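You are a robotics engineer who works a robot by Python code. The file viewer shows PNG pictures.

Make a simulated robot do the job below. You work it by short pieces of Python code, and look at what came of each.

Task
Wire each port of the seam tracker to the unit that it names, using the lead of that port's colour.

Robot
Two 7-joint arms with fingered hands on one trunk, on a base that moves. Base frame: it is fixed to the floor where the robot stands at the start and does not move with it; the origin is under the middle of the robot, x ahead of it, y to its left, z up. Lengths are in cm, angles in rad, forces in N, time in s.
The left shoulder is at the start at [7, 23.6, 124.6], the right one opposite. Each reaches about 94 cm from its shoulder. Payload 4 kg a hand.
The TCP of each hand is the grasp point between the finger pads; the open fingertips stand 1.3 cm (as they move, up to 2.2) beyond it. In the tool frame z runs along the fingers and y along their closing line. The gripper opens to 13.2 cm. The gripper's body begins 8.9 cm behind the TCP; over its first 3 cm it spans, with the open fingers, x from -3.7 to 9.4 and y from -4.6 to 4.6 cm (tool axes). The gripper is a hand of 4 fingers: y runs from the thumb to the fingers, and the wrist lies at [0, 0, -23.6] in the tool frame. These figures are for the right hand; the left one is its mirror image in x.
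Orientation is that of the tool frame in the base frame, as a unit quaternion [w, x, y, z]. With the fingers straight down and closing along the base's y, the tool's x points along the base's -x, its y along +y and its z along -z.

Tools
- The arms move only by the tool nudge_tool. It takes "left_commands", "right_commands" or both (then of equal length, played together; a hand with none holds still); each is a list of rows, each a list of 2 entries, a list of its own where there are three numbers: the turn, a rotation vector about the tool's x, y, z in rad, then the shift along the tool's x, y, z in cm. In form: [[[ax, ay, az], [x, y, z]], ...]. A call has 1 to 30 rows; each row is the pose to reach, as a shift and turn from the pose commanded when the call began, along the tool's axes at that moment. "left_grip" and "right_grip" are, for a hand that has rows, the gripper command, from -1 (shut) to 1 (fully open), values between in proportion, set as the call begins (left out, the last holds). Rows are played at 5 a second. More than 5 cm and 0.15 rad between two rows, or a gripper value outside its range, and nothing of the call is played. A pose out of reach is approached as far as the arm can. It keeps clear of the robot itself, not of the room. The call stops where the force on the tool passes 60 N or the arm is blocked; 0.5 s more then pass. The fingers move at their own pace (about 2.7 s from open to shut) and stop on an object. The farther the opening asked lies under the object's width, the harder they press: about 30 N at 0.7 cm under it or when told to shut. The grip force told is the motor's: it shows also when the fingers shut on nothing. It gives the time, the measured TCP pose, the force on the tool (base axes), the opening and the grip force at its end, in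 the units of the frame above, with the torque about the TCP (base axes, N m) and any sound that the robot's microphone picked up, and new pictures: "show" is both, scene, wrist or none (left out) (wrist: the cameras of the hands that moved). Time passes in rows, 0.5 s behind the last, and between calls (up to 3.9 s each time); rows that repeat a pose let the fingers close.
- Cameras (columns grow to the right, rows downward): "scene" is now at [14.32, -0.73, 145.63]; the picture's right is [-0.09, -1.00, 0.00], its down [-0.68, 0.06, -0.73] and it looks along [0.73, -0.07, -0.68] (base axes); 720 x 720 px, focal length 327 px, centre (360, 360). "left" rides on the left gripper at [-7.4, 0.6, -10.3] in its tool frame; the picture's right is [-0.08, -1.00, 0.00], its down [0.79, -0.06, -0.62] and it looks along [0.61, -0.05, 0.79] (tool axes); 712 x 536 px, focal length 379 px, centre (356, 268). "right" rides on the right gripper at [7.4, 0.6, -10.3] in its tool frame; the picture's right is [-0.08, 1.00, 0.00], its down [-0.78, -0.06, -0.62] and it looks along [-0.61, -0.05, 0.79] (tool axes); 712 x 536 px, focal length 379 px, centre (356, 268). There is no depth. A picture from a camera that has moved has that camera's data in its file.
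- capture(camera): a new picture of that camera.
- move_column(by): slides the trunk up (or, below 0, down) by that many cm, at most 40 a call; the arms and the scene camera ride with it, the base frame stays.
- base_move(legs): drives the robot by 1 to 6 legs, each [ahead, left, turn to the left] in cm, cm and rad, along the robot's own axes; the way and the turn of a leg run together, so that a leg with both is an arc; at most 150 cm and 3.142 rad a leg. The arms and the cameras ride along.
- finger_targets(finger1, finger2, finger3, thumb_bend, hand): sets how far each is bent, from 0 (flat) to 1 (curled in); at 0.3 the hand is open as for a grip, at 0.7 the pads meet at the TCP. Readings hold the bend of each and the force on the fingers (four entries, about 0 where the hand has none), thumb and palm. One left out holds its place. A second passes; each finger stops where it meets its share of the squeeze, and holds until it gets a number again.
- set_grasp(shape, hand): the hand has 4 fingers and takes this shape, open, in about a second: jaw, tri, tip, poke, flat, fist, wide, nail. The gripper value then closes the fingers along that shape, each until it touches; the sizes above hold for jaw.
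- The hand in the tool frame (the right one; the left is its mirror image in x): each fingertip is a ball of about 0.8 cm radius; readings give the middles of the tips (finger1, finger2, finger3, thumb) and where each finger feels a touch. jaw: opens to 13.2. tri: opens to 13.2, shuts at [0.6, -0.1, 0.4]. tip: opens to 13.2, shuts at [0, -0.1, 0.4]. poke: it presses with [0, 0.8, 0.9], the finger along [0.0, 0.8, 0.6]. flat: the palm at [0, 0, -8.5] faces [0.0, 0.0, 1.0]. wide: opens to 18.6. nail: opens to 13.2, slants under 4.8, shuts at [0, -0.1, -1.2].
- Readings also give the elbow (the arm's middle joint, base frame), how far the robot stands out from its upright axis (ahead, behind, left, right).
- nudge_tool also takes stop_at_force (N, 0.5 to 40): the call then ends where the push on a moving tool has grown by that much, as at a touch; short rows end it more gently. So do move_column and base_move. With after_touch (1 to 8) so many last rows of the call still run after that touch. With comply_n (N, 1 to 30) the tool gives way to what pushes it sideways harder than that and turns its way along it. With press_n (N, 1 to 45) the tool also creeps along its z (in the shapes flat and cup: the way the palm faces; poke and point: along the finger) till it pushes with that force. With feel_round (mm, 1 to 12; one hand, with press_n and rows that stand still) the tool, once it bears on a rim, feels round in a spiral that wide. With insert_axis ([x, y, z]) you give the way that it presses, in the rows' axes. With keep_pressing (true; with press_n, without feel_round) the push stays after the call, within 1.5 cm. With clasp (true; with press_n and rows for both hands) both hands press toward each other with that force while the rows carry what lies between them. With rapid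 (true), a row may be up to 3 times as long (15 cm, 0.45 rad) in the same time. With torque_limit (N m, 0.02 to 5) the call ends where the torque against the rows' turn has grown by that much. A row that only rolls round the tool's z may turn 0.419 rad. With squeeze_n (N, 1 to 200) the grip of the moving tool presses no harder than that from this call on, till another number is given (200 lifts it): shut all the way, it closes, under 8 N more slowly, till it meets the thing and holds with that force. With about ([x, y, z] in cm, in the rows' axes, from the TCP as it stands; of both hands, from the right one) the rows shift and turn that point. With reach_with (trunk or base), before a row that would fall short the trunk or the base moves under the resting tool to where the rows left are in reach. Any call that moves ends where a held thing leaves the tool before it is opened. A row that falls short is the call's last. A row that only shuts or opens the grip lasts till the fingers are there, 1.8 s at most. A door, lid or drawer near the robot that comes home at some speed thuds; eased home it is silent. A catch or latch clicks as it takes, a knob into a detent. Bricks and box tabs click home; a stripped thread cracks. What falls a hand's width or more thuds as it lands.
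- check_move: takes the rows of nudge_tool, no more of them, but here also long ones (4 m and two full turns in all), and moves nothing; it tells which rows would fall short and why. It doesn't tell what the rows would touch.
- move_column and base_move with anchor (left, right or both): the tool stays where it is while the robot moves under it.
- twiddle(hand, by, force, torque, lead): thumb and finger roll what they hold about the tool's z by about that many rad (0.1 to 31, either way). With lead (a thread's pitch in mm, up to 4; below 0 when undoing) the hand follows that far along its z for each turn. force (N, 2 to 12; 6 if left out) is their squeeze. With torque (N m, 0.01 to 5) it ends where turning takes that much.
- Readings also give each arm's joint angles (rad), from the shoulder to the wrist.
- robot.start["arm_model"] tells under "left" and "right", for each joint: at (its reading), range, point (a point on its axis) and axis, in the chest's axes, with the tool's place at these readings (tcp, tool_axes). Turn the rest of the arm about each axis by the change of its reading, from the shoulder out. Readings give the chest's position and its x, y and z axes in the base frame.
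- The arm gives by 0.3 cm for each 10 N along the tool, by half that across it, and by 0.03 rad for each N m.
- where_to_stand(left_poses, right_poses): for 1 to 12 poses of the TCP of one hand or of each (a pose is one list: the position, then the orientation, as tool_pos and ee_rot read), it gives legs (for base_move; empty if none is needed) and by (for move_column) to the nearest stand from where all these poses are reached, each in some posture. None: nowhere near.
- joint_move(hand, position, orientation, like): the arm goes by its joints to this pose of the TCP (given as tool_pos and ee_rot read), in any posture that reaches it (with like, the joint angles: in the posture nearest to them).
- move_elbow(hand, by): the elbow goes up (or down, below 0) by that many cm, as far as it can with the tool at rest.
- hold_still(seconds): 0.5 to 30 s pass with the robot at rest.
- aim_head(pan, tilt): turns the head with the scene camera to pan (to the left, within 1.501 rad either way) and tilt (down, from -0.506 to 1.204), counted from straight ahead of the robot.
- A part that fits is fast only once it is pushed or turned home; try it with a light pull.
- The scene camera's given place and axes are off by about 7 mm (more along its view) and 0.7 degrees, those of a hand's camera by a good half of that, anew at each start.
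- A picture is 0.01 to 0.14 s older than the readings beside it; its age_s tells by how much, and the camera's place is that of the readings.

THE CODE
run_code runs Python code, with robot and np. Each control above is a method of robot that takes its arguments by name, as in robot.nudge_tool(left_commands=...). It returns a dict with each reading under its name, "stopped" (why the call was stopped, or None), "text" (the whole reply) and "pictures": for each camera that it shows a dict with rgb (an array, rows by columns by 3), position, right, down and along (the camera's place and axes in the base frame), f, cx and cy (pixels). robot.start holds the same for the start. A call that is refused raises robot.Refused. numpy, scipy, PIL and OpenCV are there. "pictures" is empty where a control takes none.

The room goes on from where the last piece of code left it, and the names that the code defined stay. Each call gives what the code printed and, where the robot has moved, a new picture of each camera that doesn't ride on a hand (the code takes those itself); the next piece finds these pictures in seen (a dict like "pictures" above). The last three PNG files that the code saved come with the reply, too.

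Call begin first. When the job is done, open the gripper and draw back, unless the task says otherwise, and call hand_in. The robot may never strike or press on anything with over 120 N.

Request:
begin()

```text
The code runs in /workdir/runs/start0.
clock: 0.0
left_tool_pos: [50.08, 31.43, 114.07]
left_ee_rot: [-0.001, 0.0, 1.0, 0.0]
left_force: [-0.1, -0.7, 1.0]
left_wrist_torque: [-0.01, -0.06, 0.05]
left_opening: 13.16
left_grip_force: 0.0
left_shape: jaw
left_bend: [0.3, 0.3, 0.3, 0.3]
left_finger forces: [0.0, 0.0, 0.0, 0.1, 0.0, 0.0]
left_fingertips: [[-2.3, 7.4, 0.55], [-0.01, 7.41, 0.5], [2.33, 7.36, 0.5], [-0.01, -7.57, 0.4]]
left_joint angles: [-0.419, 2.541, 0.499, 1.859, -1.11, 0.761, -2.206]
left_elbow: [21.17, 41.91, 150.24]
right_tool_pos: [40.59, -5.5, 110.5]
right_ee_rot: [-0.001, 0.0, 1.0, 0.0]
right_force: [-0.7, 1.3, -0.1]
right_wrist_torque: [0.01, 0.01, 0.0]
right_opening: 13.19
right_grip_force: 0.1
right_shape: jaw
right_bend: [0.3, 0.3, 0.3, 0.3]
right_finger forces: [0.0, 0.1, 0.1, 0.0, 0.1, 0.0]
right_fingertips: [[2.3, 7.38, 0.55], [-0.02, 7.35, 0.5], [-2.31, 7.42, 0.51], [-0.02, -7.51, 0.34]]
right_joint angles: [2.131, 0.398, -1.628, 2.066, -1.459, 0.529, 1.684]
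right_elbow: [35.09, -33.87, 142.32]
trunk travel left (down, up): [-72.5, 21.5]
robot x, y, heading: [0.3, -0.06, -0.002]
stands out: [60.0, 28.8, 50.3, 40.1]
chest position: [0.33, -0.0, 124.53]
chest axes: [[1.0, 0.0, -0.0032], [0.0, 1.0, -0.0008], [0.0032, 0.0008, 1.0]]
head pan, tilt: [-0.094, 0.75]
at 0 s; pictures: scene
```

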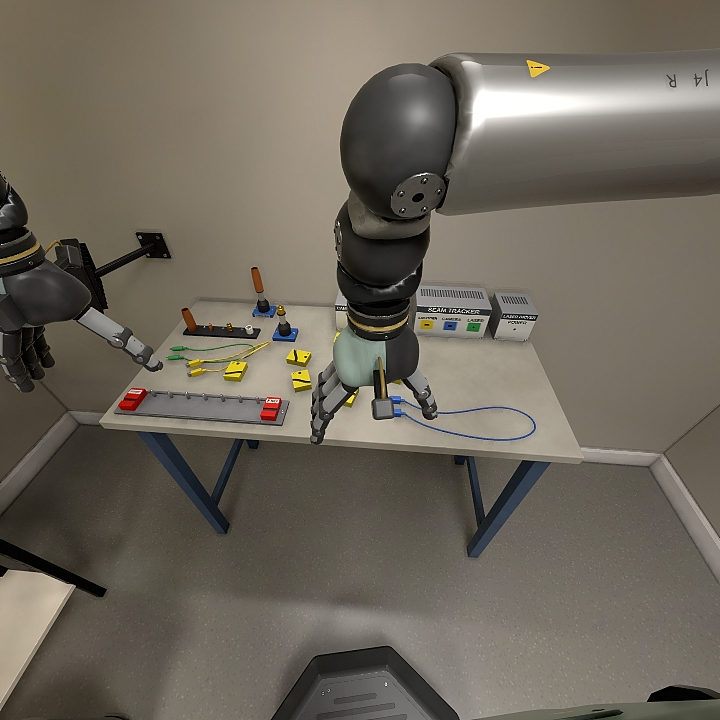

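```python
import numpy as np, cv2, json, time
from PIL import Image
from scipy.spatial.transform import Rotation as Rot
print(robot.start.keys())
print(robot.start['arm_model'])
print([m for m in dir(robot) if not m.startswith('_')])
def save(p,name,crop=None,scale=1):
    im=p['rgb'] if isinstance(p,dict) else p
    im=np.asarray(im).astype(np.uint8)
    if crop is not None:
        x0,y0,x1,y1=crop; im=im[y0:y1,x0:x1]
    if scale!=1: im=cv2.resize(im,None,fx=scale,fy=scale,interpolation=cv2.INTER_CUBIC)
    Image.fromarray(im).save(name)
r=robot.capture(camera='right'); print(r.keys()); print(r['text'])
pr=r['pictures']['right']; print({k:v for k,v in pr.items() if k!='rgb'})
save(pr,'r.png')
pl=robot.capture(camera='left')['pictures']['left']; save(pl,'l.png')
ps=robot.start['pictures']['scene']
save(ps,'s.png',(80,250,600,480),2.5)
```

```text
dict_keys(['stopped', 'text', 'clock', 'left_tool_pos', 'left_ee_rot', 'left_force', 'left_wrist_torque', 'left_opening', 'left_grip_force', 'left_shape', 'left_bend', 'left_finger forces', 'left_fingertips', 'left_joint angles', 'left_elbow', 'right_tool_pos', 'right_ee_rot', 'right_force', 'right_wrist_torque', 'right_opening', 'right_grip_force', 'right_shape', 'right_bend', 'right_finger forces', 'right_fingertips', 'right_joint angles', 'right_elbow', 'trunk travel left (down, up)', 'robot x, y, heading', 'stands out', 'chest position', 'chest axes', 'head pan, tilt', 'pictures', 'arm_model'])
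{'left': {'at': [-0.41923, 2.54068, 0.49864, 1.85912, -1.11038, 0.76096, -2.2061], 'range': [[-1.15192, 2.96706], [-0.40143, 2.56563], [-2.56563, 2.56563], [0.03491, 2.51327], [-1.46608, 1.46608], [-2.00713, 2.00713], [-3.00197, 3.00197]], 'point': [[6.6, 16.13, 0.06], [6.6, 23.46, 0.07], [10.07, 29.34, 7.93], [21.04, 41.84, 25.95], [44.72, 28.09, 19.22], [49.1, 31.31, 13.56], [49.13, 31.31, 8.06]], 'axis': [[0.0, -1.0, -0.0008], [0.9147, 0.0003, -0.404], [-0.3333, -0.5648, -0.755], [0.2369, 0.7249, -0.6468], [-0.5789, -0.4293, -0.6932], [-0.5937, 0.8047, -0.0025], [-0.0054, -0.0009, 1.0]], 'slides': [False, False, False, False, False, False, False], 'tcp': [49.23, 31.33, -10.07], 'tool_axes': [[-1.0, -0.0004, -0.0054], [-0.0004, 1.0, 0.0008], [0.0054, 0.0009, -1.0]]}, 'right': {'at': [2.13175, 0.39811, -1.62874, 2.06647, -1.45997, 0.52883, 1.68372], 'range': [[-1.15192, 2.96706], [-0.40143, 2.56563], [-2.56563, 2.56563], [0.03491, 2.51327], [-1.46608, 1.46608], [-2.00713, 2.00713], [-3.00197, 3.00197]], 'point': [[6.6, -16.32, 0.04], [6.6, -23.65, 0.03], [14.72, -27.69, 5.16], [34.78, -34.24, 17.64], [35.91, -6.09, 16.58], [39.87, -5.63, 9.83], [39.9, -5.63, 4.33]], 'axis': [[0.0, -1.0, -0.0008], [0.5347, 0.0006, -0.845], [0.779, -0.388, 0.4926], [-0.5148, 0.0527, 0.8557], [0.8555, 0.0964, 0.5088], [-0.1122, 0.9937, 0.0005], [0.0049, 0.0011, -1.0]], 'slides': [False, False, False, False, False, False, False], 'tcp': [39.99, -5.61, -13.81], 'tool_axes': [[-1.0, 0.0005, -0.0049], [0.0005, 1.0, 0.0011], [0.0049, 0.0011, -1.0]]}}
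['Refused', 'start']
dict_keys(['stopped', 'text', 'taken', 'pictures'])
taken
{'position': array([ 33.28,  -4.61, 120.88]), 'right': array([ 7.630e-02,  9.971e-01, -7.000e-04]), 'down': array([ 0.7856, -0.0596,  0.6159]), 'along': array([ 0.614 , -0.0476, -0.7878]), 'f': 378.9, 'cx': 356.0, 'cy': 268.0, 'age_s': 0.027}
at 0 s; pictures: r.png, l.png, s.png
```

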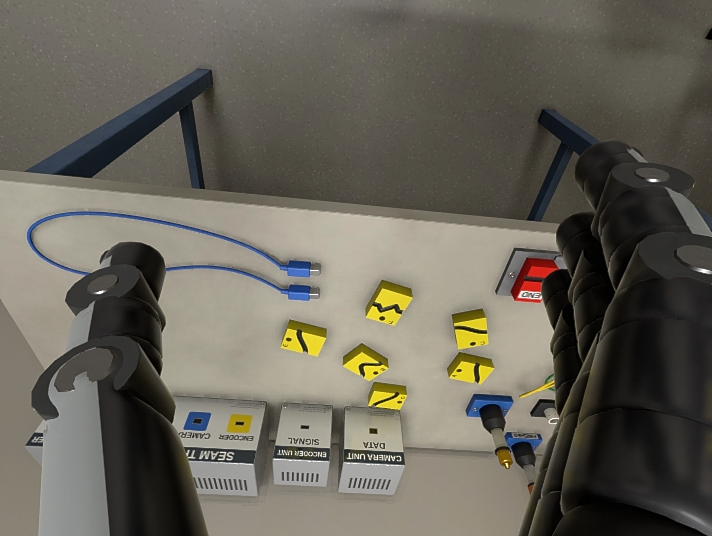

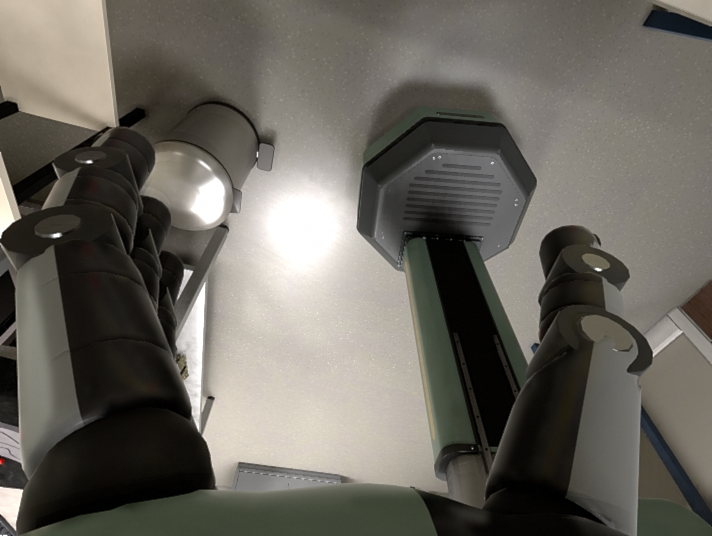

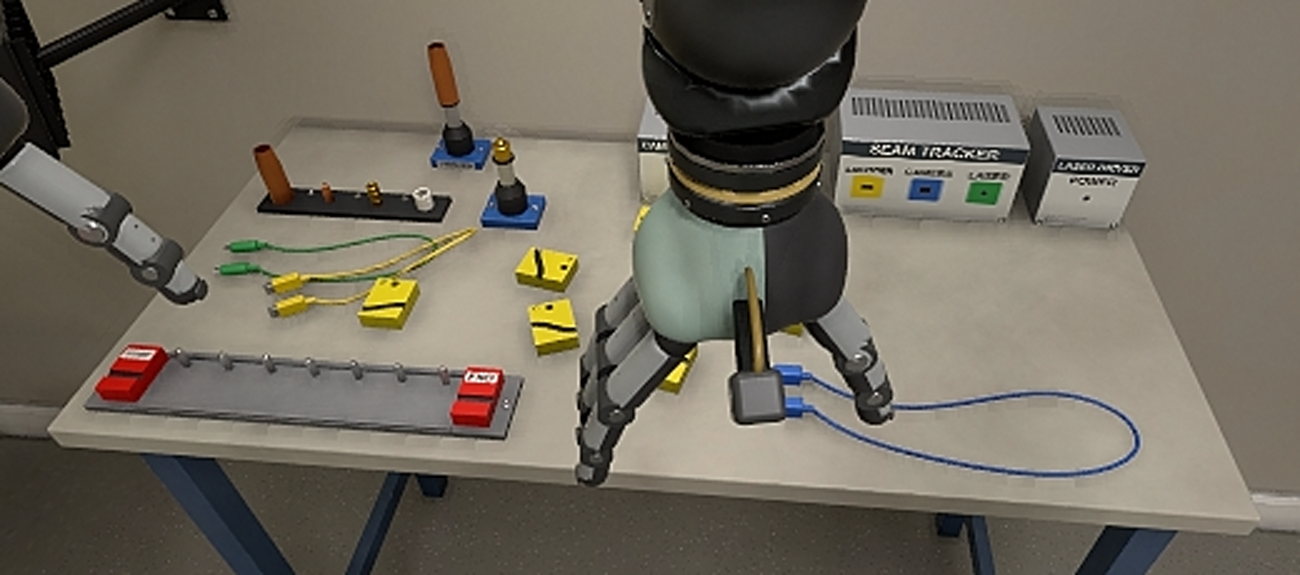

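```python
S={'last':robot.start}
def q2R(q): return Rot.from_quat([q[1],q[2],q[3],q[0]]).as_matrix()
def R2q(R):
    q=Rot.from_matrix(R).as_quat(); return [float(q[3]),float(q[0]),float(q[1]),float(q[2])]
def upd(r):
    if 'right_tool_pos' in r: S['last']=r
    return r
def pose(h):
    r=S['last']; return np.array(r[h+'_tool_pos'],float), q2R(r[h+'_ee_rot'])
def brief(r,h):
    print(f"t={r['clock']} {h} pos={r[h+'_tool_pos']} q={r[h+'_ee_rot']} F={r[h+'_force']} T={r[h+'_wrist_torque']} open={r[h+'_opening']} gf={r[h+'_grip_force']} stop={r['stopped']}")
def ray(p,u,v):
    d=np.array(p['along'])+np.array(p['right'])*(u-p['cx'])/p['f']+np.array(p['down'])*(v-p['cy'])/p['f']
    return np.array(p['position'],float), d/np.linalg.norm(d)
def onz(p,u,v,z):
    o,d=ray(p,u,v); return o+d*(z-o[2])/d[2]
def proj(p,X):
    d=np.array(X,float)-p['position']; z=d@p['along']
    return np.array([p['cx']+p['f']*(d@p['right'])/z, p['cy']+p['f']*(d@p['down'])/z])
def tri(obs):
    A=np.zeros((3,3));b=np.zeros(3)
    rs=[ray(*o) for o in obs]
    for o,d in rs:
        M=np.eye(3)-np.outer(d,d);A+=M;b+=M@o
    X=np.linalg.solve(A,b)
    return X,[float(np.linalg.norm(np.cross(X-o,d))) for o,d in rs]
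def rows_to(h,P,R=None,step=4.0,astep=0.13,n=None):
    p0,R0=pose(h)
    if R is None: R=R0
    dp=R0.T@(np.array(P,float)-p0); rv=Rot.from_matrix(R0.T@R).as_rotvec()
    if n is None: n=max(1,int(np.ceil(max(np.linalg.norm(dp)/step,np.linalg.norm(rv)/astep))))
    return [[(rv*(i+1)/n).tolist(),(dp*(i+1)/n).tolist()] for i in range(n)]
def goto(h,P,R=None,step=4.0,astep=0.13,grip=None,quiet=False,hold=0,**kw):
    for it in range(4):
        rows=rows_to(h,P,R,step,astep)
        full=len(rows)+hold<=30
        rows=rows+[rows[-1]]*hold if full else rows[:30]
        a={h+'_commands':rows}
        if grip is not None: a[h+'_grip']=grip
        r=upd(robot.nudge_tool(**a,**kw))
        if full or r['stopped']: break
    if not quiet: brief(r,h)
    return r
def cap(c): return robot.capture(camera=c)['pictures'][c]
ps0=robot.start['pictures']['scene']; pr0=pr
print(tri([(ps0,427,325),(pr0,239,424)]), tri([(ps0,450,326),(pr0,198,421)]), tri([(ps0,534,424),(pr0,29,236)]))
p,R=pose('right')
print(robot.check_move(right_commands=rows_to('right',[35,-45,115],R))['text'])
```

```text
(array([ 85.44186569, -26.29809906,  90.40200154]), [0.0028616286253717095, 0.002861628625374133]) (array([ 85.64104124, -33.05025193,  89.47103586]), [0.05906443626405795, 0.059064436264071415]) (array([ 54.56535488, -44.30196552,  84.12387707]), [0.163495415785862, 0.1634954157858465])
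right hand would fall short: row 9, 10, 11 (row 9: joint 1, 3, 5 at its end (1 is at the shoulder); short by 3.7 cm and 0.0 rad; another posture of the arm reaches the last pose; with reach_with the robot looks for a place from which the rows are in reach)
right fingertips at the last pose, as now bent (base frame): [[32.7, -37.6, 114.5], [35.0, -37.6, 114.5], [37.3, -37.6, 114.5], [35.0, -52.5, 114.6]]
at 0 s; pictures: scene
```

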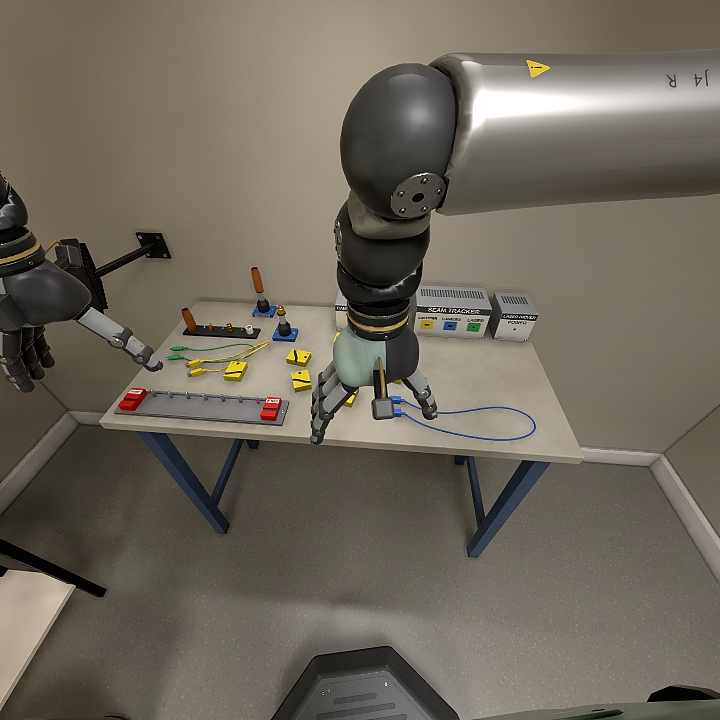

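```python
p,R=pose('right')
r=goto('right',[45,-32,113],R,show='wrist')
print(r['right_joint angles'])
pr1=r['pictures']['right']; save(pr1,'r.png')
ps1=cap('scene'); save(ps1,'s.png',(80,250,600,480),2.5)
```

```text
t=2.5 right pos=[45.05, -32.03, 113.21] q=[-0.001, 0.0, 1.0, 0.0] F=[0.1, 0.8, 0.2] T=[0.0, -0.01, 0.0] open=13.19 gf=0.0 stop=None
[2.648, 0.862, -2.356, 2.011, -1.426, 0.614, 0.925]
at 2 s; pictures: scene, r.png, s.png
```

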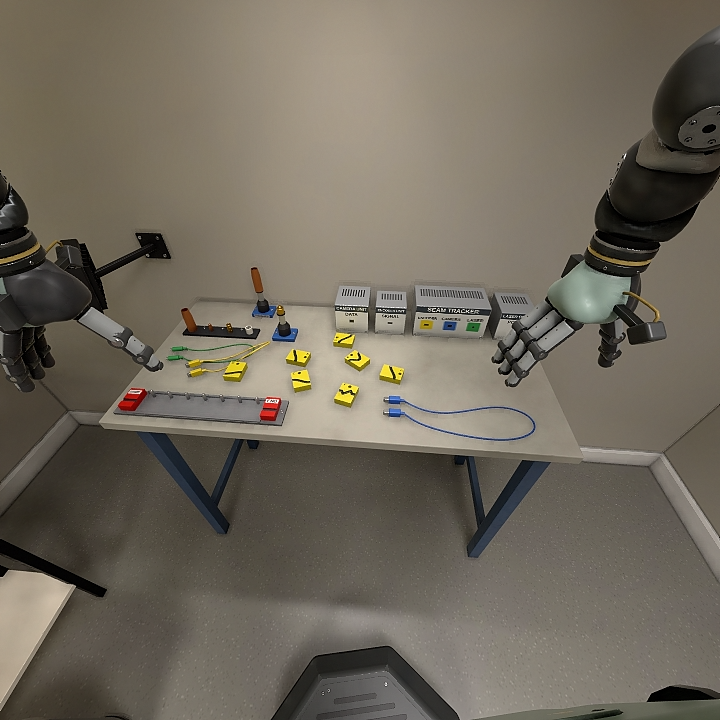

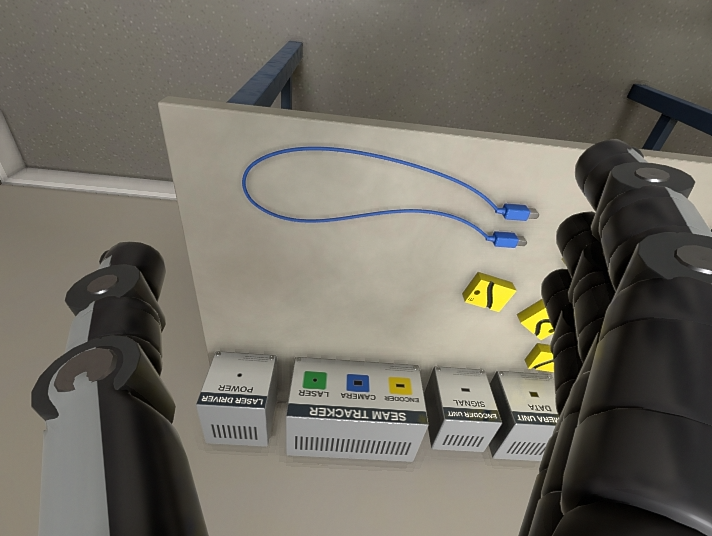

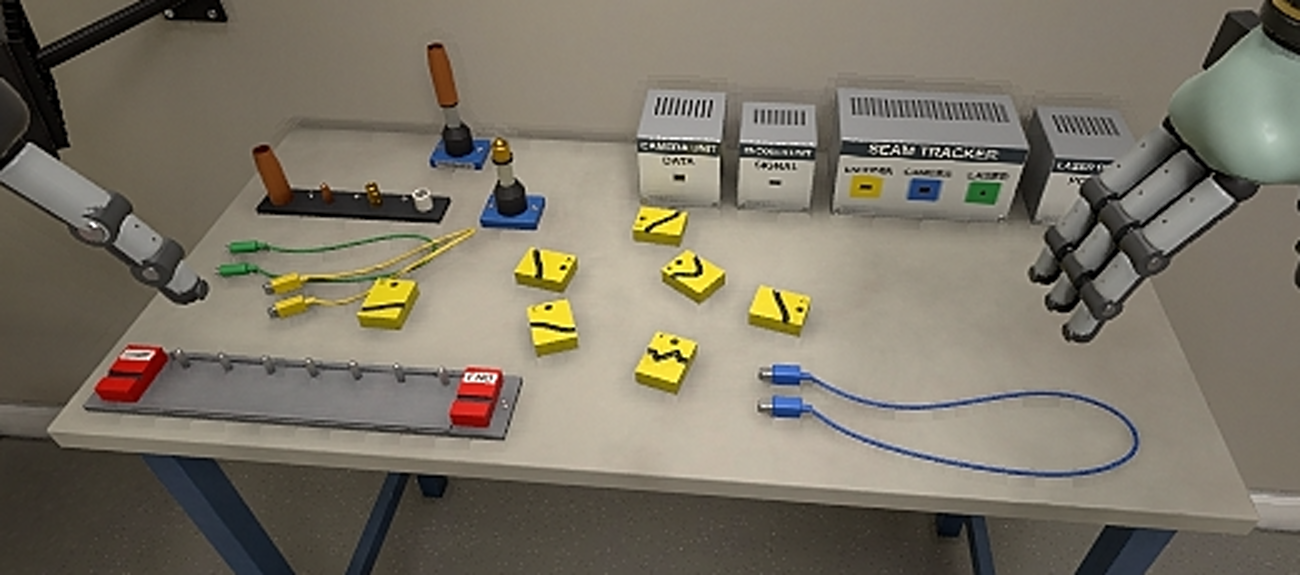

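```python
def sc(x,y): return (80+x/2.5-0.3,250+y/2.5-0.3)
print('blue1',tri([(ps1,*sc(786,375)),(pr1,507,240),(pr0,299,293)]))
print('blue2',tri([(ps1,*sc(786,407)),(pr1,517,212),(pr0,298,269)]))
print('corner',tri([(ps1,*sc(1256,520)),(pr1,159,101)]))
for n,a,b in [('enc',(866,187),(400,386)),('cam',(925,189),(357,383)),('las',(984,192),(315,380)),('sig',(775,183),(465,390)),('data',(679,178),(533,394))]:
    print(n,tri([(ps1,*sc(*a)),(pr1,*b)]))
print('pow',tri([(ps0,514.5,329),(pr1,239,375)]))
for n,a in [('g1',(245,246)),('g2',(235,269)),('y1',(285,284)),('y2',(290,306)),('tl',(48,432)),('tr',(1256,520)),('bl',(290,118)),('yloop',(475,230)),('gloop',(440,242))]:
    print(n,onz(ps1,*sc(*a),85))
for a in [(388,298),(546,265),(553,320),(660,220),(693,270),(780,305),(667,358)]:
    print('tile',onz(ps1,*sc(*a),86))
AM=robot.start['arm_model']
def fk(h,q,pts=False):
    m=AM[h]; T=np.eye(4); P=[]
    for i in range(7):
        a=np.array(m['axis'][i]);a/=np.linalg.norm(a); pt=np.array(m['point'][i])
        P.append(T[:3,:3]@pt+T[:3,3])
        Ri=Rot.from_rotvec(a*(q[i]-m['at'][i])).as_matrix()
        Ti=np.eye(4);Ti[:3,:3]=Ri;Ti[:3,3]=pt-Ri@pt
        T=T@Ti
    p=T[:3,:3]@np.array(m['tcp'])+T[:3,3]; R=T[:3,:3]@np.array(m['tool_axes']).T
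    return (p,R,P) if pts else (p,R)
def chest():
    r=S['last']; return np.array(r['chest position']), np.array(r['chest axes']).T
c,C=chest(); p,R=fk('right',S['last']['right_joint angles']); print(c+C@p, np.round(C@R,3), S['last']['right_tool_pos'])
from scipy.optimize import least_squares
def ik(h,P,R,q0=None,cC=None,w=0.02):
    c,C=chest() if cC is None else cC
    Pt=C.T@(np.array(P,float)-c); Rt=C.T@R
    rg=np.array(AM[h]['range']); lo,hi=rg[:,0]+0.02,rg[:,1]-0.02
    if q0 is None: q0=np.array(S['last'][h+'_joint angles'])
    q0=np.clip(q0,lo+1e-3,hi-1e-3); mid=(lo+hi)/2
    def f(q):
        p,Rq=fk(h,q); return np.r_[(p-Pt)/10,Rot.from_matrix(Rt.T@Rq).as_rotvec()*3,w*((q-mid)/(hi-lo)*2)**3]
    s=least_squares(f,q0,bounds=(lo,hi),max_nfev=100)
    e=np.linalg.norm(s.fun[:6]); marg=np.min(np.minimum(s.x-rg[:,0],rg[:,1]-s.x))
    return s.x,e,marg
def iks(h,P,R,n=12,cC=None):
    rg=np.array(AM[h]['range']); rs=np.random.RandomState(0); out=[]
    c,C=chest() if cC is None else cC
    for i in range(n):
        q,e,m=ik(h,P,R,rs.uniform(rg[:,0],rg[:,1]),cC)
        if e<0.01 and all(np.abs(q-o[0]).max()>0.3 for o in out): out.append((q,m,c+C@fk(h,q,True)[2][3]))
    return sorted(out,key=lambda o:-o[1])
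```

```text
blue1 (array([ 65.84648239, -14.4730711 ,  83.33991015]), [0.39091903176061304, 0.0796576759147033, 0.3217647419715368])
blue2 (array([ 61.94928435, -13.88140804,  83.22731753]), [0.3938643037594462, 0.035574362882150386, 0.3632231366813212])
corner (array([ 46.7900647 , -52.71784798,  81.49506627]), [0.2648896937010493, 0.26488969370105364])
enc (array([ 92.02920532, -28.45771876,  85.811609  ]), [0.2662224502610292, 0.2662224502610143])
cam (array([ 91.1303239 , -35.55526738,  85.56866162]), [0.1796058009918802, 0.17960580099188017])
las (array([ 89.64725837, -42.3611054 ,  85.6989485 ]), [0.14194906351586994, 0.1419490635158411])
sig (array([ 93.93466158, -17.60217864,  85.8197162 ]), [0.308179286101304, 0.3081792861013146])
data (array([96.02981104, -5.99683958, 85.82734467]), [0.29089784543980995, 0.290897845439851])
pow (array([ 88.59497776, -55.00982397,  84.71662999]), [0.1722423612696708, 0.1722423612696762])
g1 [88.48685764 43.70094538 85.        ]
g2 [84.63181581 43.60306946 85.        ]
y1 [81.66613334 37.50634568 85.        ]
y2 [78.19425899 36.07563705 85.        ]
tl [63.80940205 53.46220257 85.        ]
tr [ 45.16127664 -49.67190929  85.        ]
bl [115.40025634  45.82850509  85.        ]
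yloop [88.87510506 18.17000225 85.        ]
gloop [87.10367003 21.89770951 85.        ]
tile [77.37944449 25.67118837 86.        ]
tile [80.94351848  9.58896381 86.        ]
tile [72.5809413   8.53491006 86.        ]
tile [87.44276971 -3.13287841 86.        ]
tile [78.64252279 -6.1666561  86.        ]
tile [ 72.51822305 -14.59666624  86.        ]
tile [66.4398282  -2.57815291 86.        ]
[ 44.6764163  -32.18773252 113.41486471] [[-1.     0.     0.   ]
 [ 0.     1.    -0.001]
 [-0.    -0.001 -1.   ]] [45.05, -32.03, 113.21]
at 2 s; pictures: none, as the robot has not moved
```

```python
r=upd(robot.aim_head(pan=0.7,tilt=0.55)); pa=r['pictures']['scene']; save(pa,'a.png')
r=upd(robot.aim_head(pan=-0.9,tilt=0.65)); pb=r['pictures']['scene']; save(pb,'b.png')
r=upd(robot.aim_head(pan=0,tilt=0.75))
```

```text
at 8 s; pictures: scene, a.png, b.png
```

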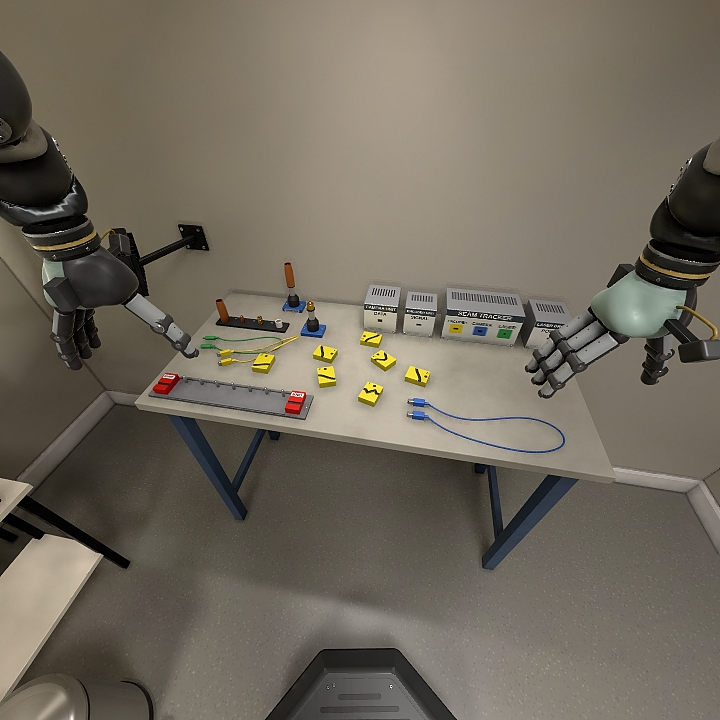

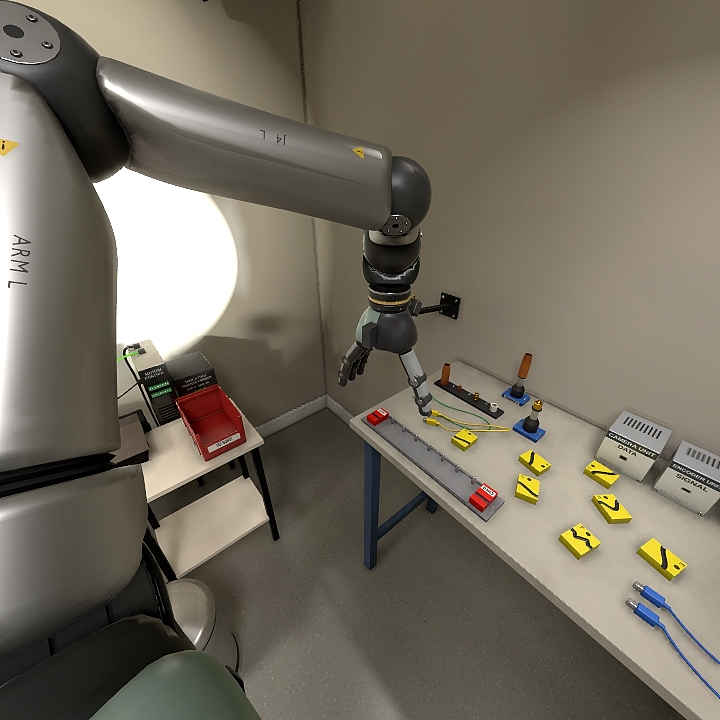

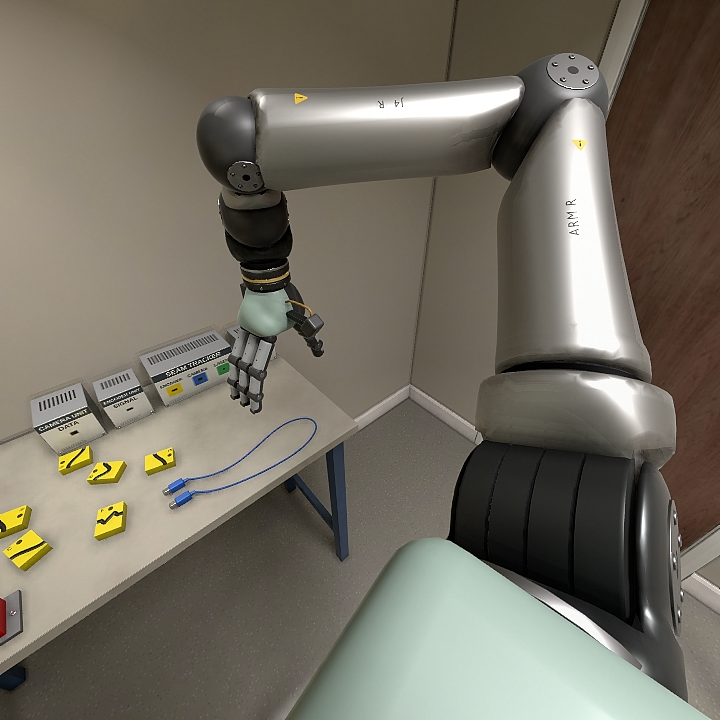

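```python
print('plate',tri([(ps0,152,245),(pa,451,306)]))
r=upd(robot.base_move(legs=[[0,0,-0.18],[15,0,0]]))
print(r['text'])
ps2=r['pictures']['scene']; save(ps2,'s.png',(80,280,720,580),2)
```

```text
plate (array([ 98.84650404,  43.78390514, 110.42916623]), [0.07311976720774291, 0.07311976720772484])
clock: 10.5
left_tool_pos: [69.55, 19.07, 114.02]
left_ee_rot: [-0.002, 0.09, 0.996, 0.001]
left_force: [0.2, 0.9, 0.4]
left_wrist_torque: [0.03, 0.01, 0.03]
left_opening: 13.16
left_grip_force: 0.1
left_shape: jaw
left_bend: [0.3, 0.3, 0.3, 0.3]
left_finger forces: [0.0, 0.0, 0.1, 0.1, 0.1, 0.0]
left_fingertips: [[-2.3, 7.4, 0.55], [-0.01, 7.41, 0.5], [2.33, 7.36, 0.5], [-0.01, -7.57, 0.4]]
left_joint angles: [-0.421, 2.541, 0.499, 1.857, -1.11, 0.763, -2.208]
left_elbow: [43.29, 34.7, 150.26]
right_tool_pos: [53.26, -42.32, 113.14]
right_ee_rot: [-0.001, 0.091, 0.996, 0.0]
right_force: [0.3, -0.2, -0.2]
right_wrist_torque: [0.03, -0.01, -0.02]
right_opening: 13.19
right_grip_force: 0.0
right_shape: jaw
right_bend: [0.3, 0.3, 0.3, 0.3]
right_finger forces: [0.0, 0.0, 0.0, 0.0, 0.1, 0.0]
right_fingertips: [[2.3, 7.38, 0.55], [-0.02, 7.35, 0.5], [-2.31, 7.42, 0.51], [-0.02, -7.51, 0.34]]
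right_joint angles: [2.649, 0.866, -2.356, 2.012, -1.426, 0.614, 0.927]
right_elbow: [25.89, -53.96, 144.8]
trunk travel left (down, up): [-72.5, 21.5]
robot x, y, heading: [14.44, -2.61, -0.179]
stands out: [60.1, 28.8, 50.2, 56.9]
chest position: [15.25, -2.92, 124.63]
chest axes: [[0.9836, -0.1805, -0.0035], [0.1805, 0.9836, 0.0002], [0.0034, -0.0009, 1.0]]
head pan, tilt: [0.0, 0.752]
at 11 s; pictures: scene, s.png
```

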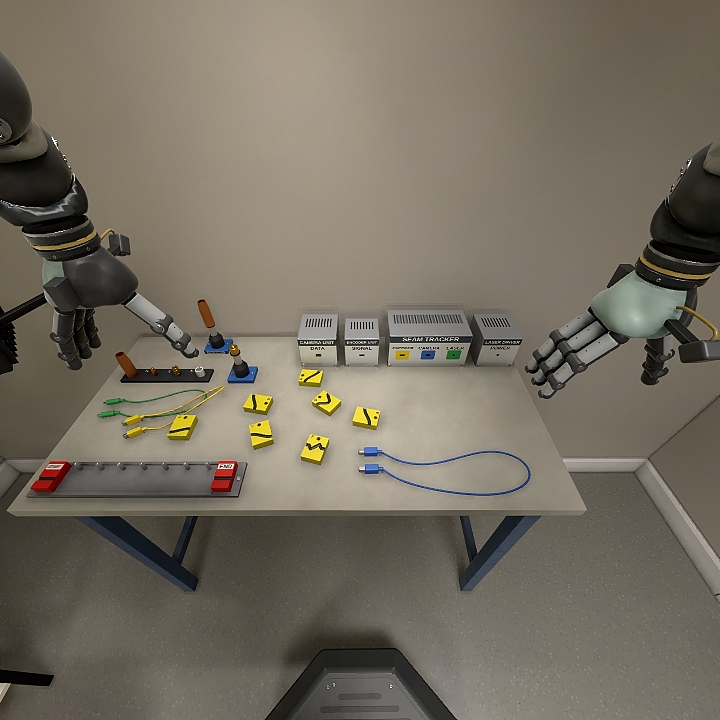

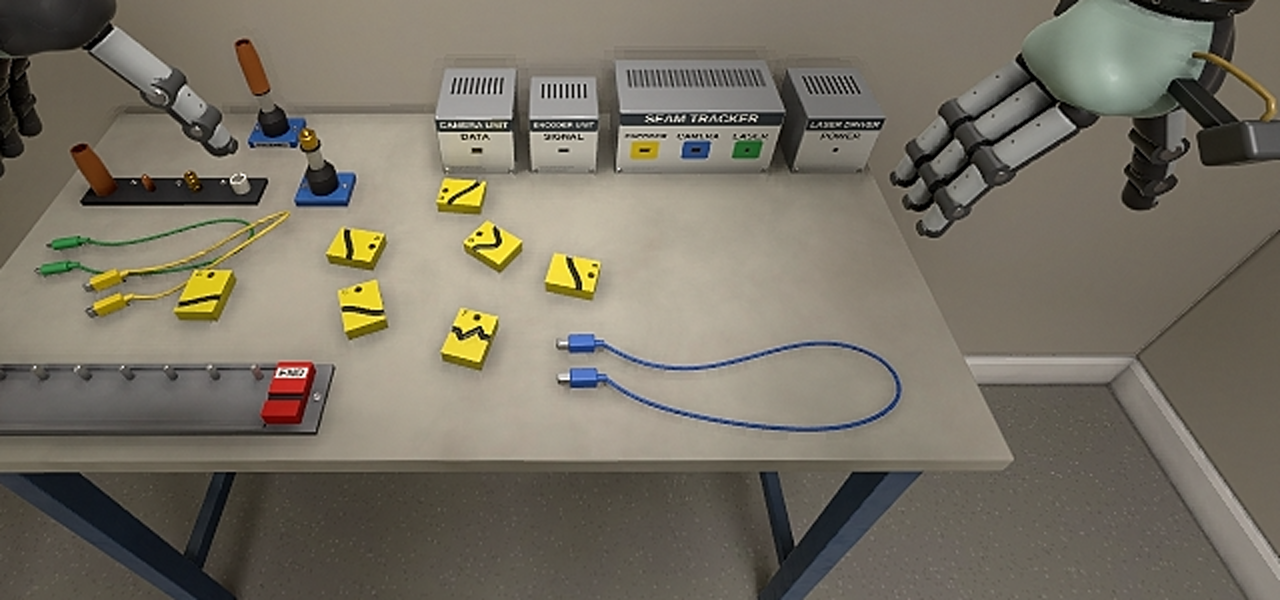

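```python
A0=-0.18
RT=Rot.from_rotvec([0,0,A0]).as_matrix()   # table->base
def tp(p):
    q=dict(p)
    for k in ['position','right','down','along']: q[k]=RT.T@np.array(p[k],float)
    return q
def pose(h):
    r=S['last']; return RT.T@np.array(r[h+'_tool_pos'],float), RT.T@q2R(r[h+'_ee_rot'])
def chest():
    r=S['last']; return RT.T@np.array(r['chest position']), RT.T@np.array(r['chest axes']).T
def cap(c): return tp(robot.capture(camera=c)['pictures'][c])
def force(h,r=None): return RT.T@np.array((r or S['last'])[h+'_force'])
def brief(r,h):
    p=RT.T@np.array(r[h+'_tool_pos'])
    print(f"t={r['clock']} {h} pos={np.round(p,2)} F={np.round(force(h,r),1)} T={np.round(RT.T@np.array(r[h+'_wrist_torque']),2)} open={r[h+'_opening']} gf={r[h+'_grip_force']} q={np.round(r[h+'_joint angles'],2)} stop={r['stopped']}")
Z=np.array([0,0,1.])
def Rtool(yaw,tilt,flip=False):
    yaw=np.radians(yaw);t=np.radians(tilt)
    f=np.array([np.cos(yaw),np.sin(yaw),0]); z=np.sin(t)*f-np.cos(t)*Z; x=-np.cos(t)*f-np.sin(t)*Z
    if flip: x=-x
    return np.c_[x,np.cross(z,x),z]
def chk(h,P,R=None):
    t=robot.check_move(**{h+'_commands':rows_to(h,P,R,step=6,astep=0.2)[:30]})['text']; print(t.split('\n')[0]); return t
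def jm(h,P,R,like=None):
    a=dict(hand=h,position=(RT@np.array(P,float)).tolist(),orientation=R2q(RT@R))
    if like is not None: a['like']=[float(x) for x in like]
    r=upd(robot.joint_move(**a)); brief(r,h); return r
ps0,ps1,ps2,pr0,pr1,pa,pb=[tp(p) for p in (ps0,ps1,ps2,pr0,pr1,pa,pb)]
np.set_printoptions(precision=3,suppress=True,linewidth=160)
print(pose('right'),pose('left'))
for yaw,tilt,fl in [(0,30,False),(0,30,True),(0,45,True)]:
  for h in ['right','left']:
    print(h,yaw,tilt,fl)
    for o in iks(h,[92,-18,86] if h=='right' else [92,5,86],Rtool(yaw,tilt,fl),n=8)[:3]: print('   ',o)
chk('right',[60,-3,95],Rtool(0,0))
```

```text
(array([ 59.976, -32.101, 113.14 ]), array([[-1.   ,  0.002, -0.002],
       [ 0.002,  1.   , -0.   ],
       [ 0.002, -0.   , -1.   ]])) (array([ 65.012,  31.213, 114.02 ]), array([[-1.   ,  0.   , -0.004],
       [ 0.   ,  1.   ,  0.002],
       [ 0.004,  0.002, -1.   ]]))
right 0 30 False
    (array([ 0.825,  0.227, -0.412,  1.107, -0.901, -1.156, -0.37 ]), np.float64(0.565573899234081), array([ 49.09 , -30.416, 103.576]))
left 0 30 False
    (array([ 1.492,  0.105, -1.85 ,  0.918, -0.938, -0.278, -2.331]), np.float64(0.5068734426181768), array([ 56.84 ,  23.918, 121.076]))
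    (array([ 0.735, -0.093, -0.407,  1.097, -0.   , -1.327,  1.99 ]), np.float64(0.3087777003395899), array([ 47.392,  18.843, 101.026]))
right 0 30 True
    (array([ 1.529,  0.395, -1.896,  1.12 , -0.859, -0.245, -2.421]), np.float64(0.5813334144498983), array([ 55.207, -34.474, 122.233]))
    (array([ 0.649,  0.012, -0.15 ,  1.234, -0.14 , -1.355,  1.853]), np.float64(0.41306512002042645), array([ 45.548, -23.746,  98.83 ]))
left 0 30 True
    (array([ 0.977,  0.083, -0.715,  0.948, -0.864, -1.102, -0.121]), np.float64(0.48429197518992423), array([ 52.313,  24.105, 107.181]))
right 0 45 True
    (array([ 1.467,  0.527, -1.913,  1.369, -0.582, -0.572, -2.468]), np.float64(0.5336310120934651), array([ 53.295, -38.76 , 120.288]))
    (array([ 0.493,  0.107, -0.272,  1.41 , -0.046, -1.098,  1.902]), np.float64(0.5085403929803007), array([ 41.108, -26.675,  95.545]))
left 0 45 True
    (array([ 0.992,  0.284, -1.137,  1.234, -0.575, -0.985,  0.06 ]), np.float64(0.6852680507260682), array([ 51.462,  30.275, 107.103]))
every row is in reach
at 11 s; pictures: scene
```

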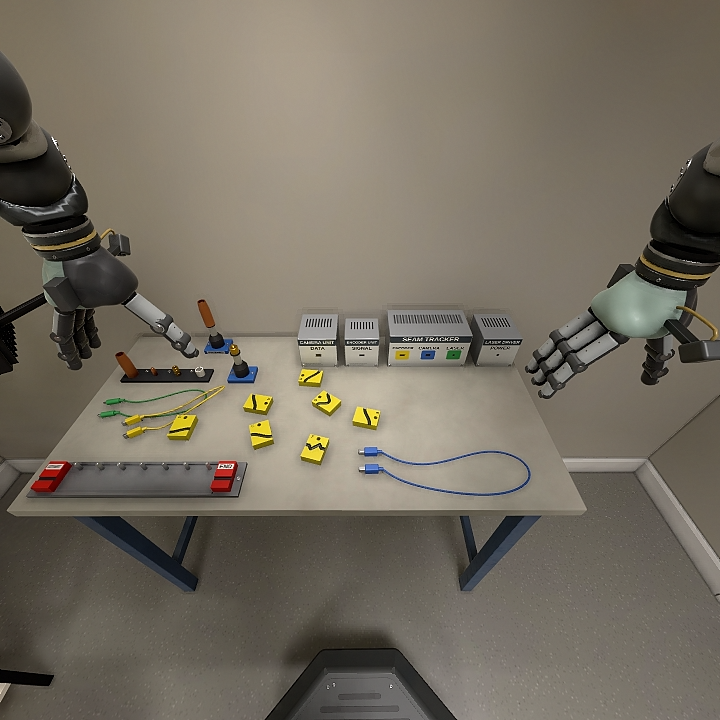

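```python
def rot180(im): return np.ascontiguousarray(im[::-1,::-1])
goto('right',[62,-3,100],Rtool(0,0))
goto('right',[62,-3,88],Rtool(0,0))
b1=cap('right'); save(b1,'a.png',scale=1.5)
goto('right',[62,-3,92],Rtool(0,0))
goto('right',[66,0,89],Rtool(0,-15))
b2=cap('right'); save(b2,'b.png',scale=1.5)
```

```text
t=12.7 right pos=[61.86 -3.27 99.98] F=[ 0.1  0.2 -0.4] T=[0.01 0.   0.  ] open=13.19 gf=0.2 q=[ 2.15  0.22 -2.06  1.89 -1.06  0.42  1.65] stop=None
t=14.4 right pos=[62.16 -2.76 88.07] F=[0.1 0.9 0.1] T=[-0.03 -0.03  0.  ] open=13.19 gf=0.1 q=[ 1.92  0.15 -2.18  1.82 -0.96  0.2   1.62] stop=None
t=15.2 right pos=[62.07 -3.03 91.96] F=[-0.6 -0.2  0. ] T=[0.02 0.   0.  ] open=13.19 gf=0.0 q=[ 2.    0.18 -2.14  1.87 -0.98  0.26  1.65] stop=None
t=16.3 right pos=[65.87  0.05 89.02] F=[0.5 0.7 0.8] T=[-0.01  0.02 -0.04] open=13.19 gf=0.0 q=[ 1.86 -0.02 -2.23  1.36 -1.02  0.68  1.37] stop=None
at 16 s; pictures: scene, a.png, b.png
```

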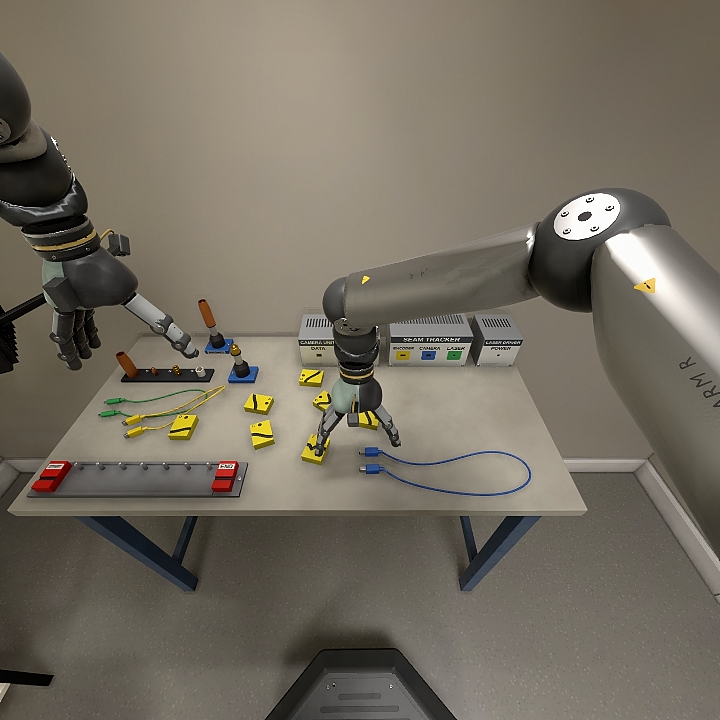

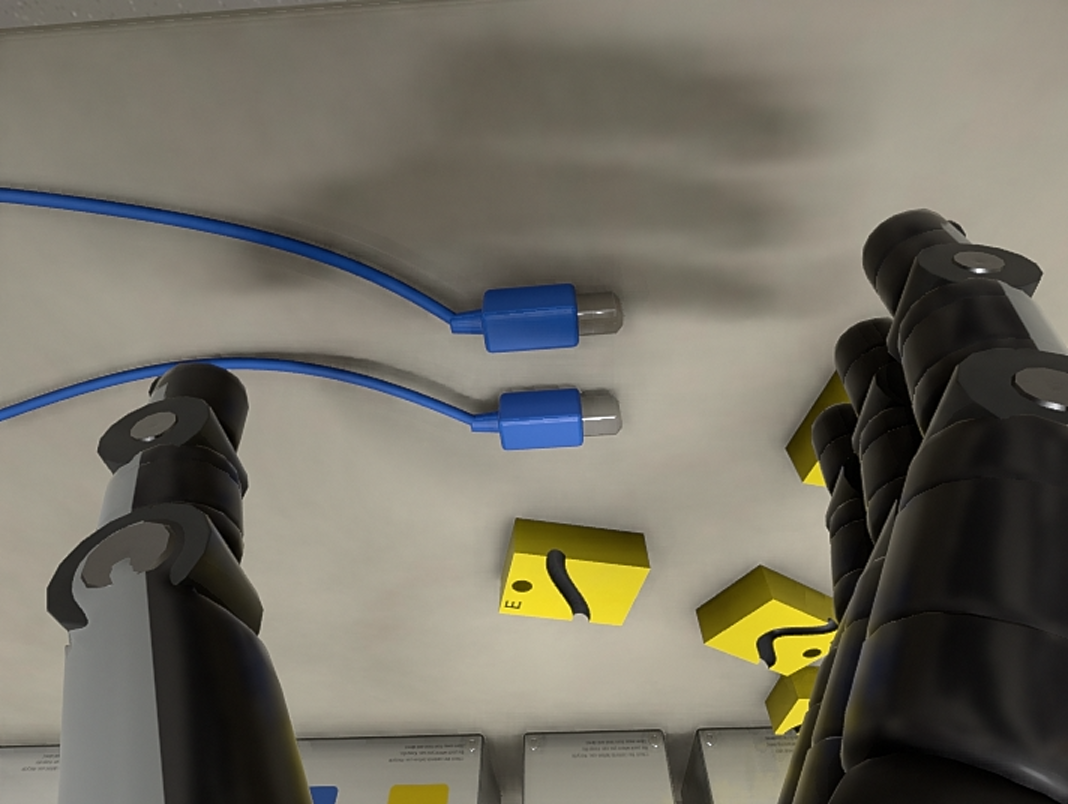

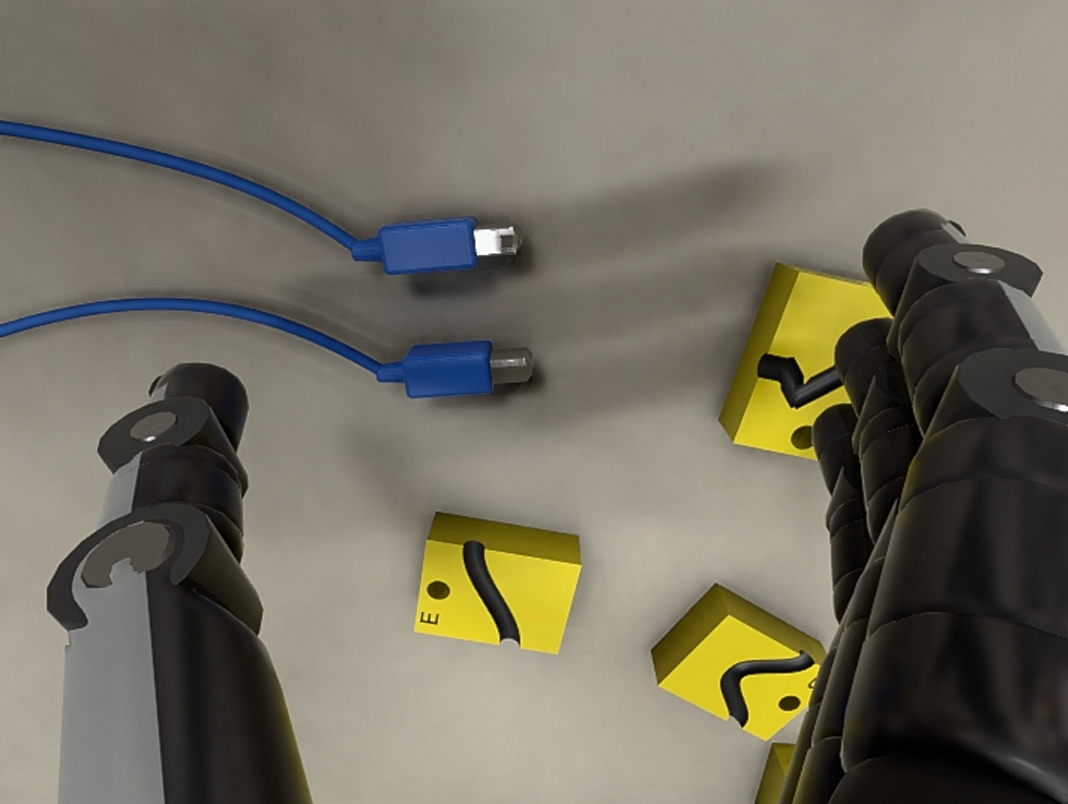

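```python
def zoom(p,name,c,half=(80,60),s=7,grid=10,marks=None):
    x0=int(max(0,c[0]-half[0]));y0=int(max(0,c[1]-half[1]));x1=int(c[0]+half[0]);y1=int(c[1]+half[1])
    im=np.ascontiguousarray(p['rgb'][y0:y1,x0:x1]); im=cv2.resize(im,None,fx=s,fy=s,interpolation=cv2.INTER_CUBIC)
    if grid:
        for x in range((x0//grid+1)*grid,x1,grid):
            X=int((x-x0+0.5)*s); cv2.line(im,(X,0),(X,8),(255,0,0),1); cv2.putText(im,str(x),(X-12,20),0,0.38,(255,0,0),1)
        for y in range((y0//grid+1)*grid,y1,grid):
            Y=int((y-y0+0.5)*s); cv2.line(im,(0,Y),(8,Y),(255,0,0),1); cv2.putText(im,str(y),(10,Y+4),0,0.38,(255,0,0),1)
    if marks is not None:
        for m in marks:
            if len(m)==3: m=proj(p,m)
            cv2.drawMarker(im,(int((m[0]-x0+0.5)*s),int((m[1]-y0+0.5)*s)),(255,0,255),0,10,1)
    if name: Image.fromarray(im).save(name)
    print('zoom',name,'x0,y0,s',x0,y0,s)
    return im
def uz(X,Y,x0,y0,s): return (x0+(X+0.5)/s-0.5,y0+(Y+0.5)/s-0.5)
zoom(b1,'a.png',(360,245),(80,70),7); zoom(b2,'b.png',(295,205),(80,70),7)
```

```text
zoom a.png x0,y0,s 280 175 7
zoom b.png x0,y0,s 215 135 7
at 16 s; pictures: a.png, b.png
```

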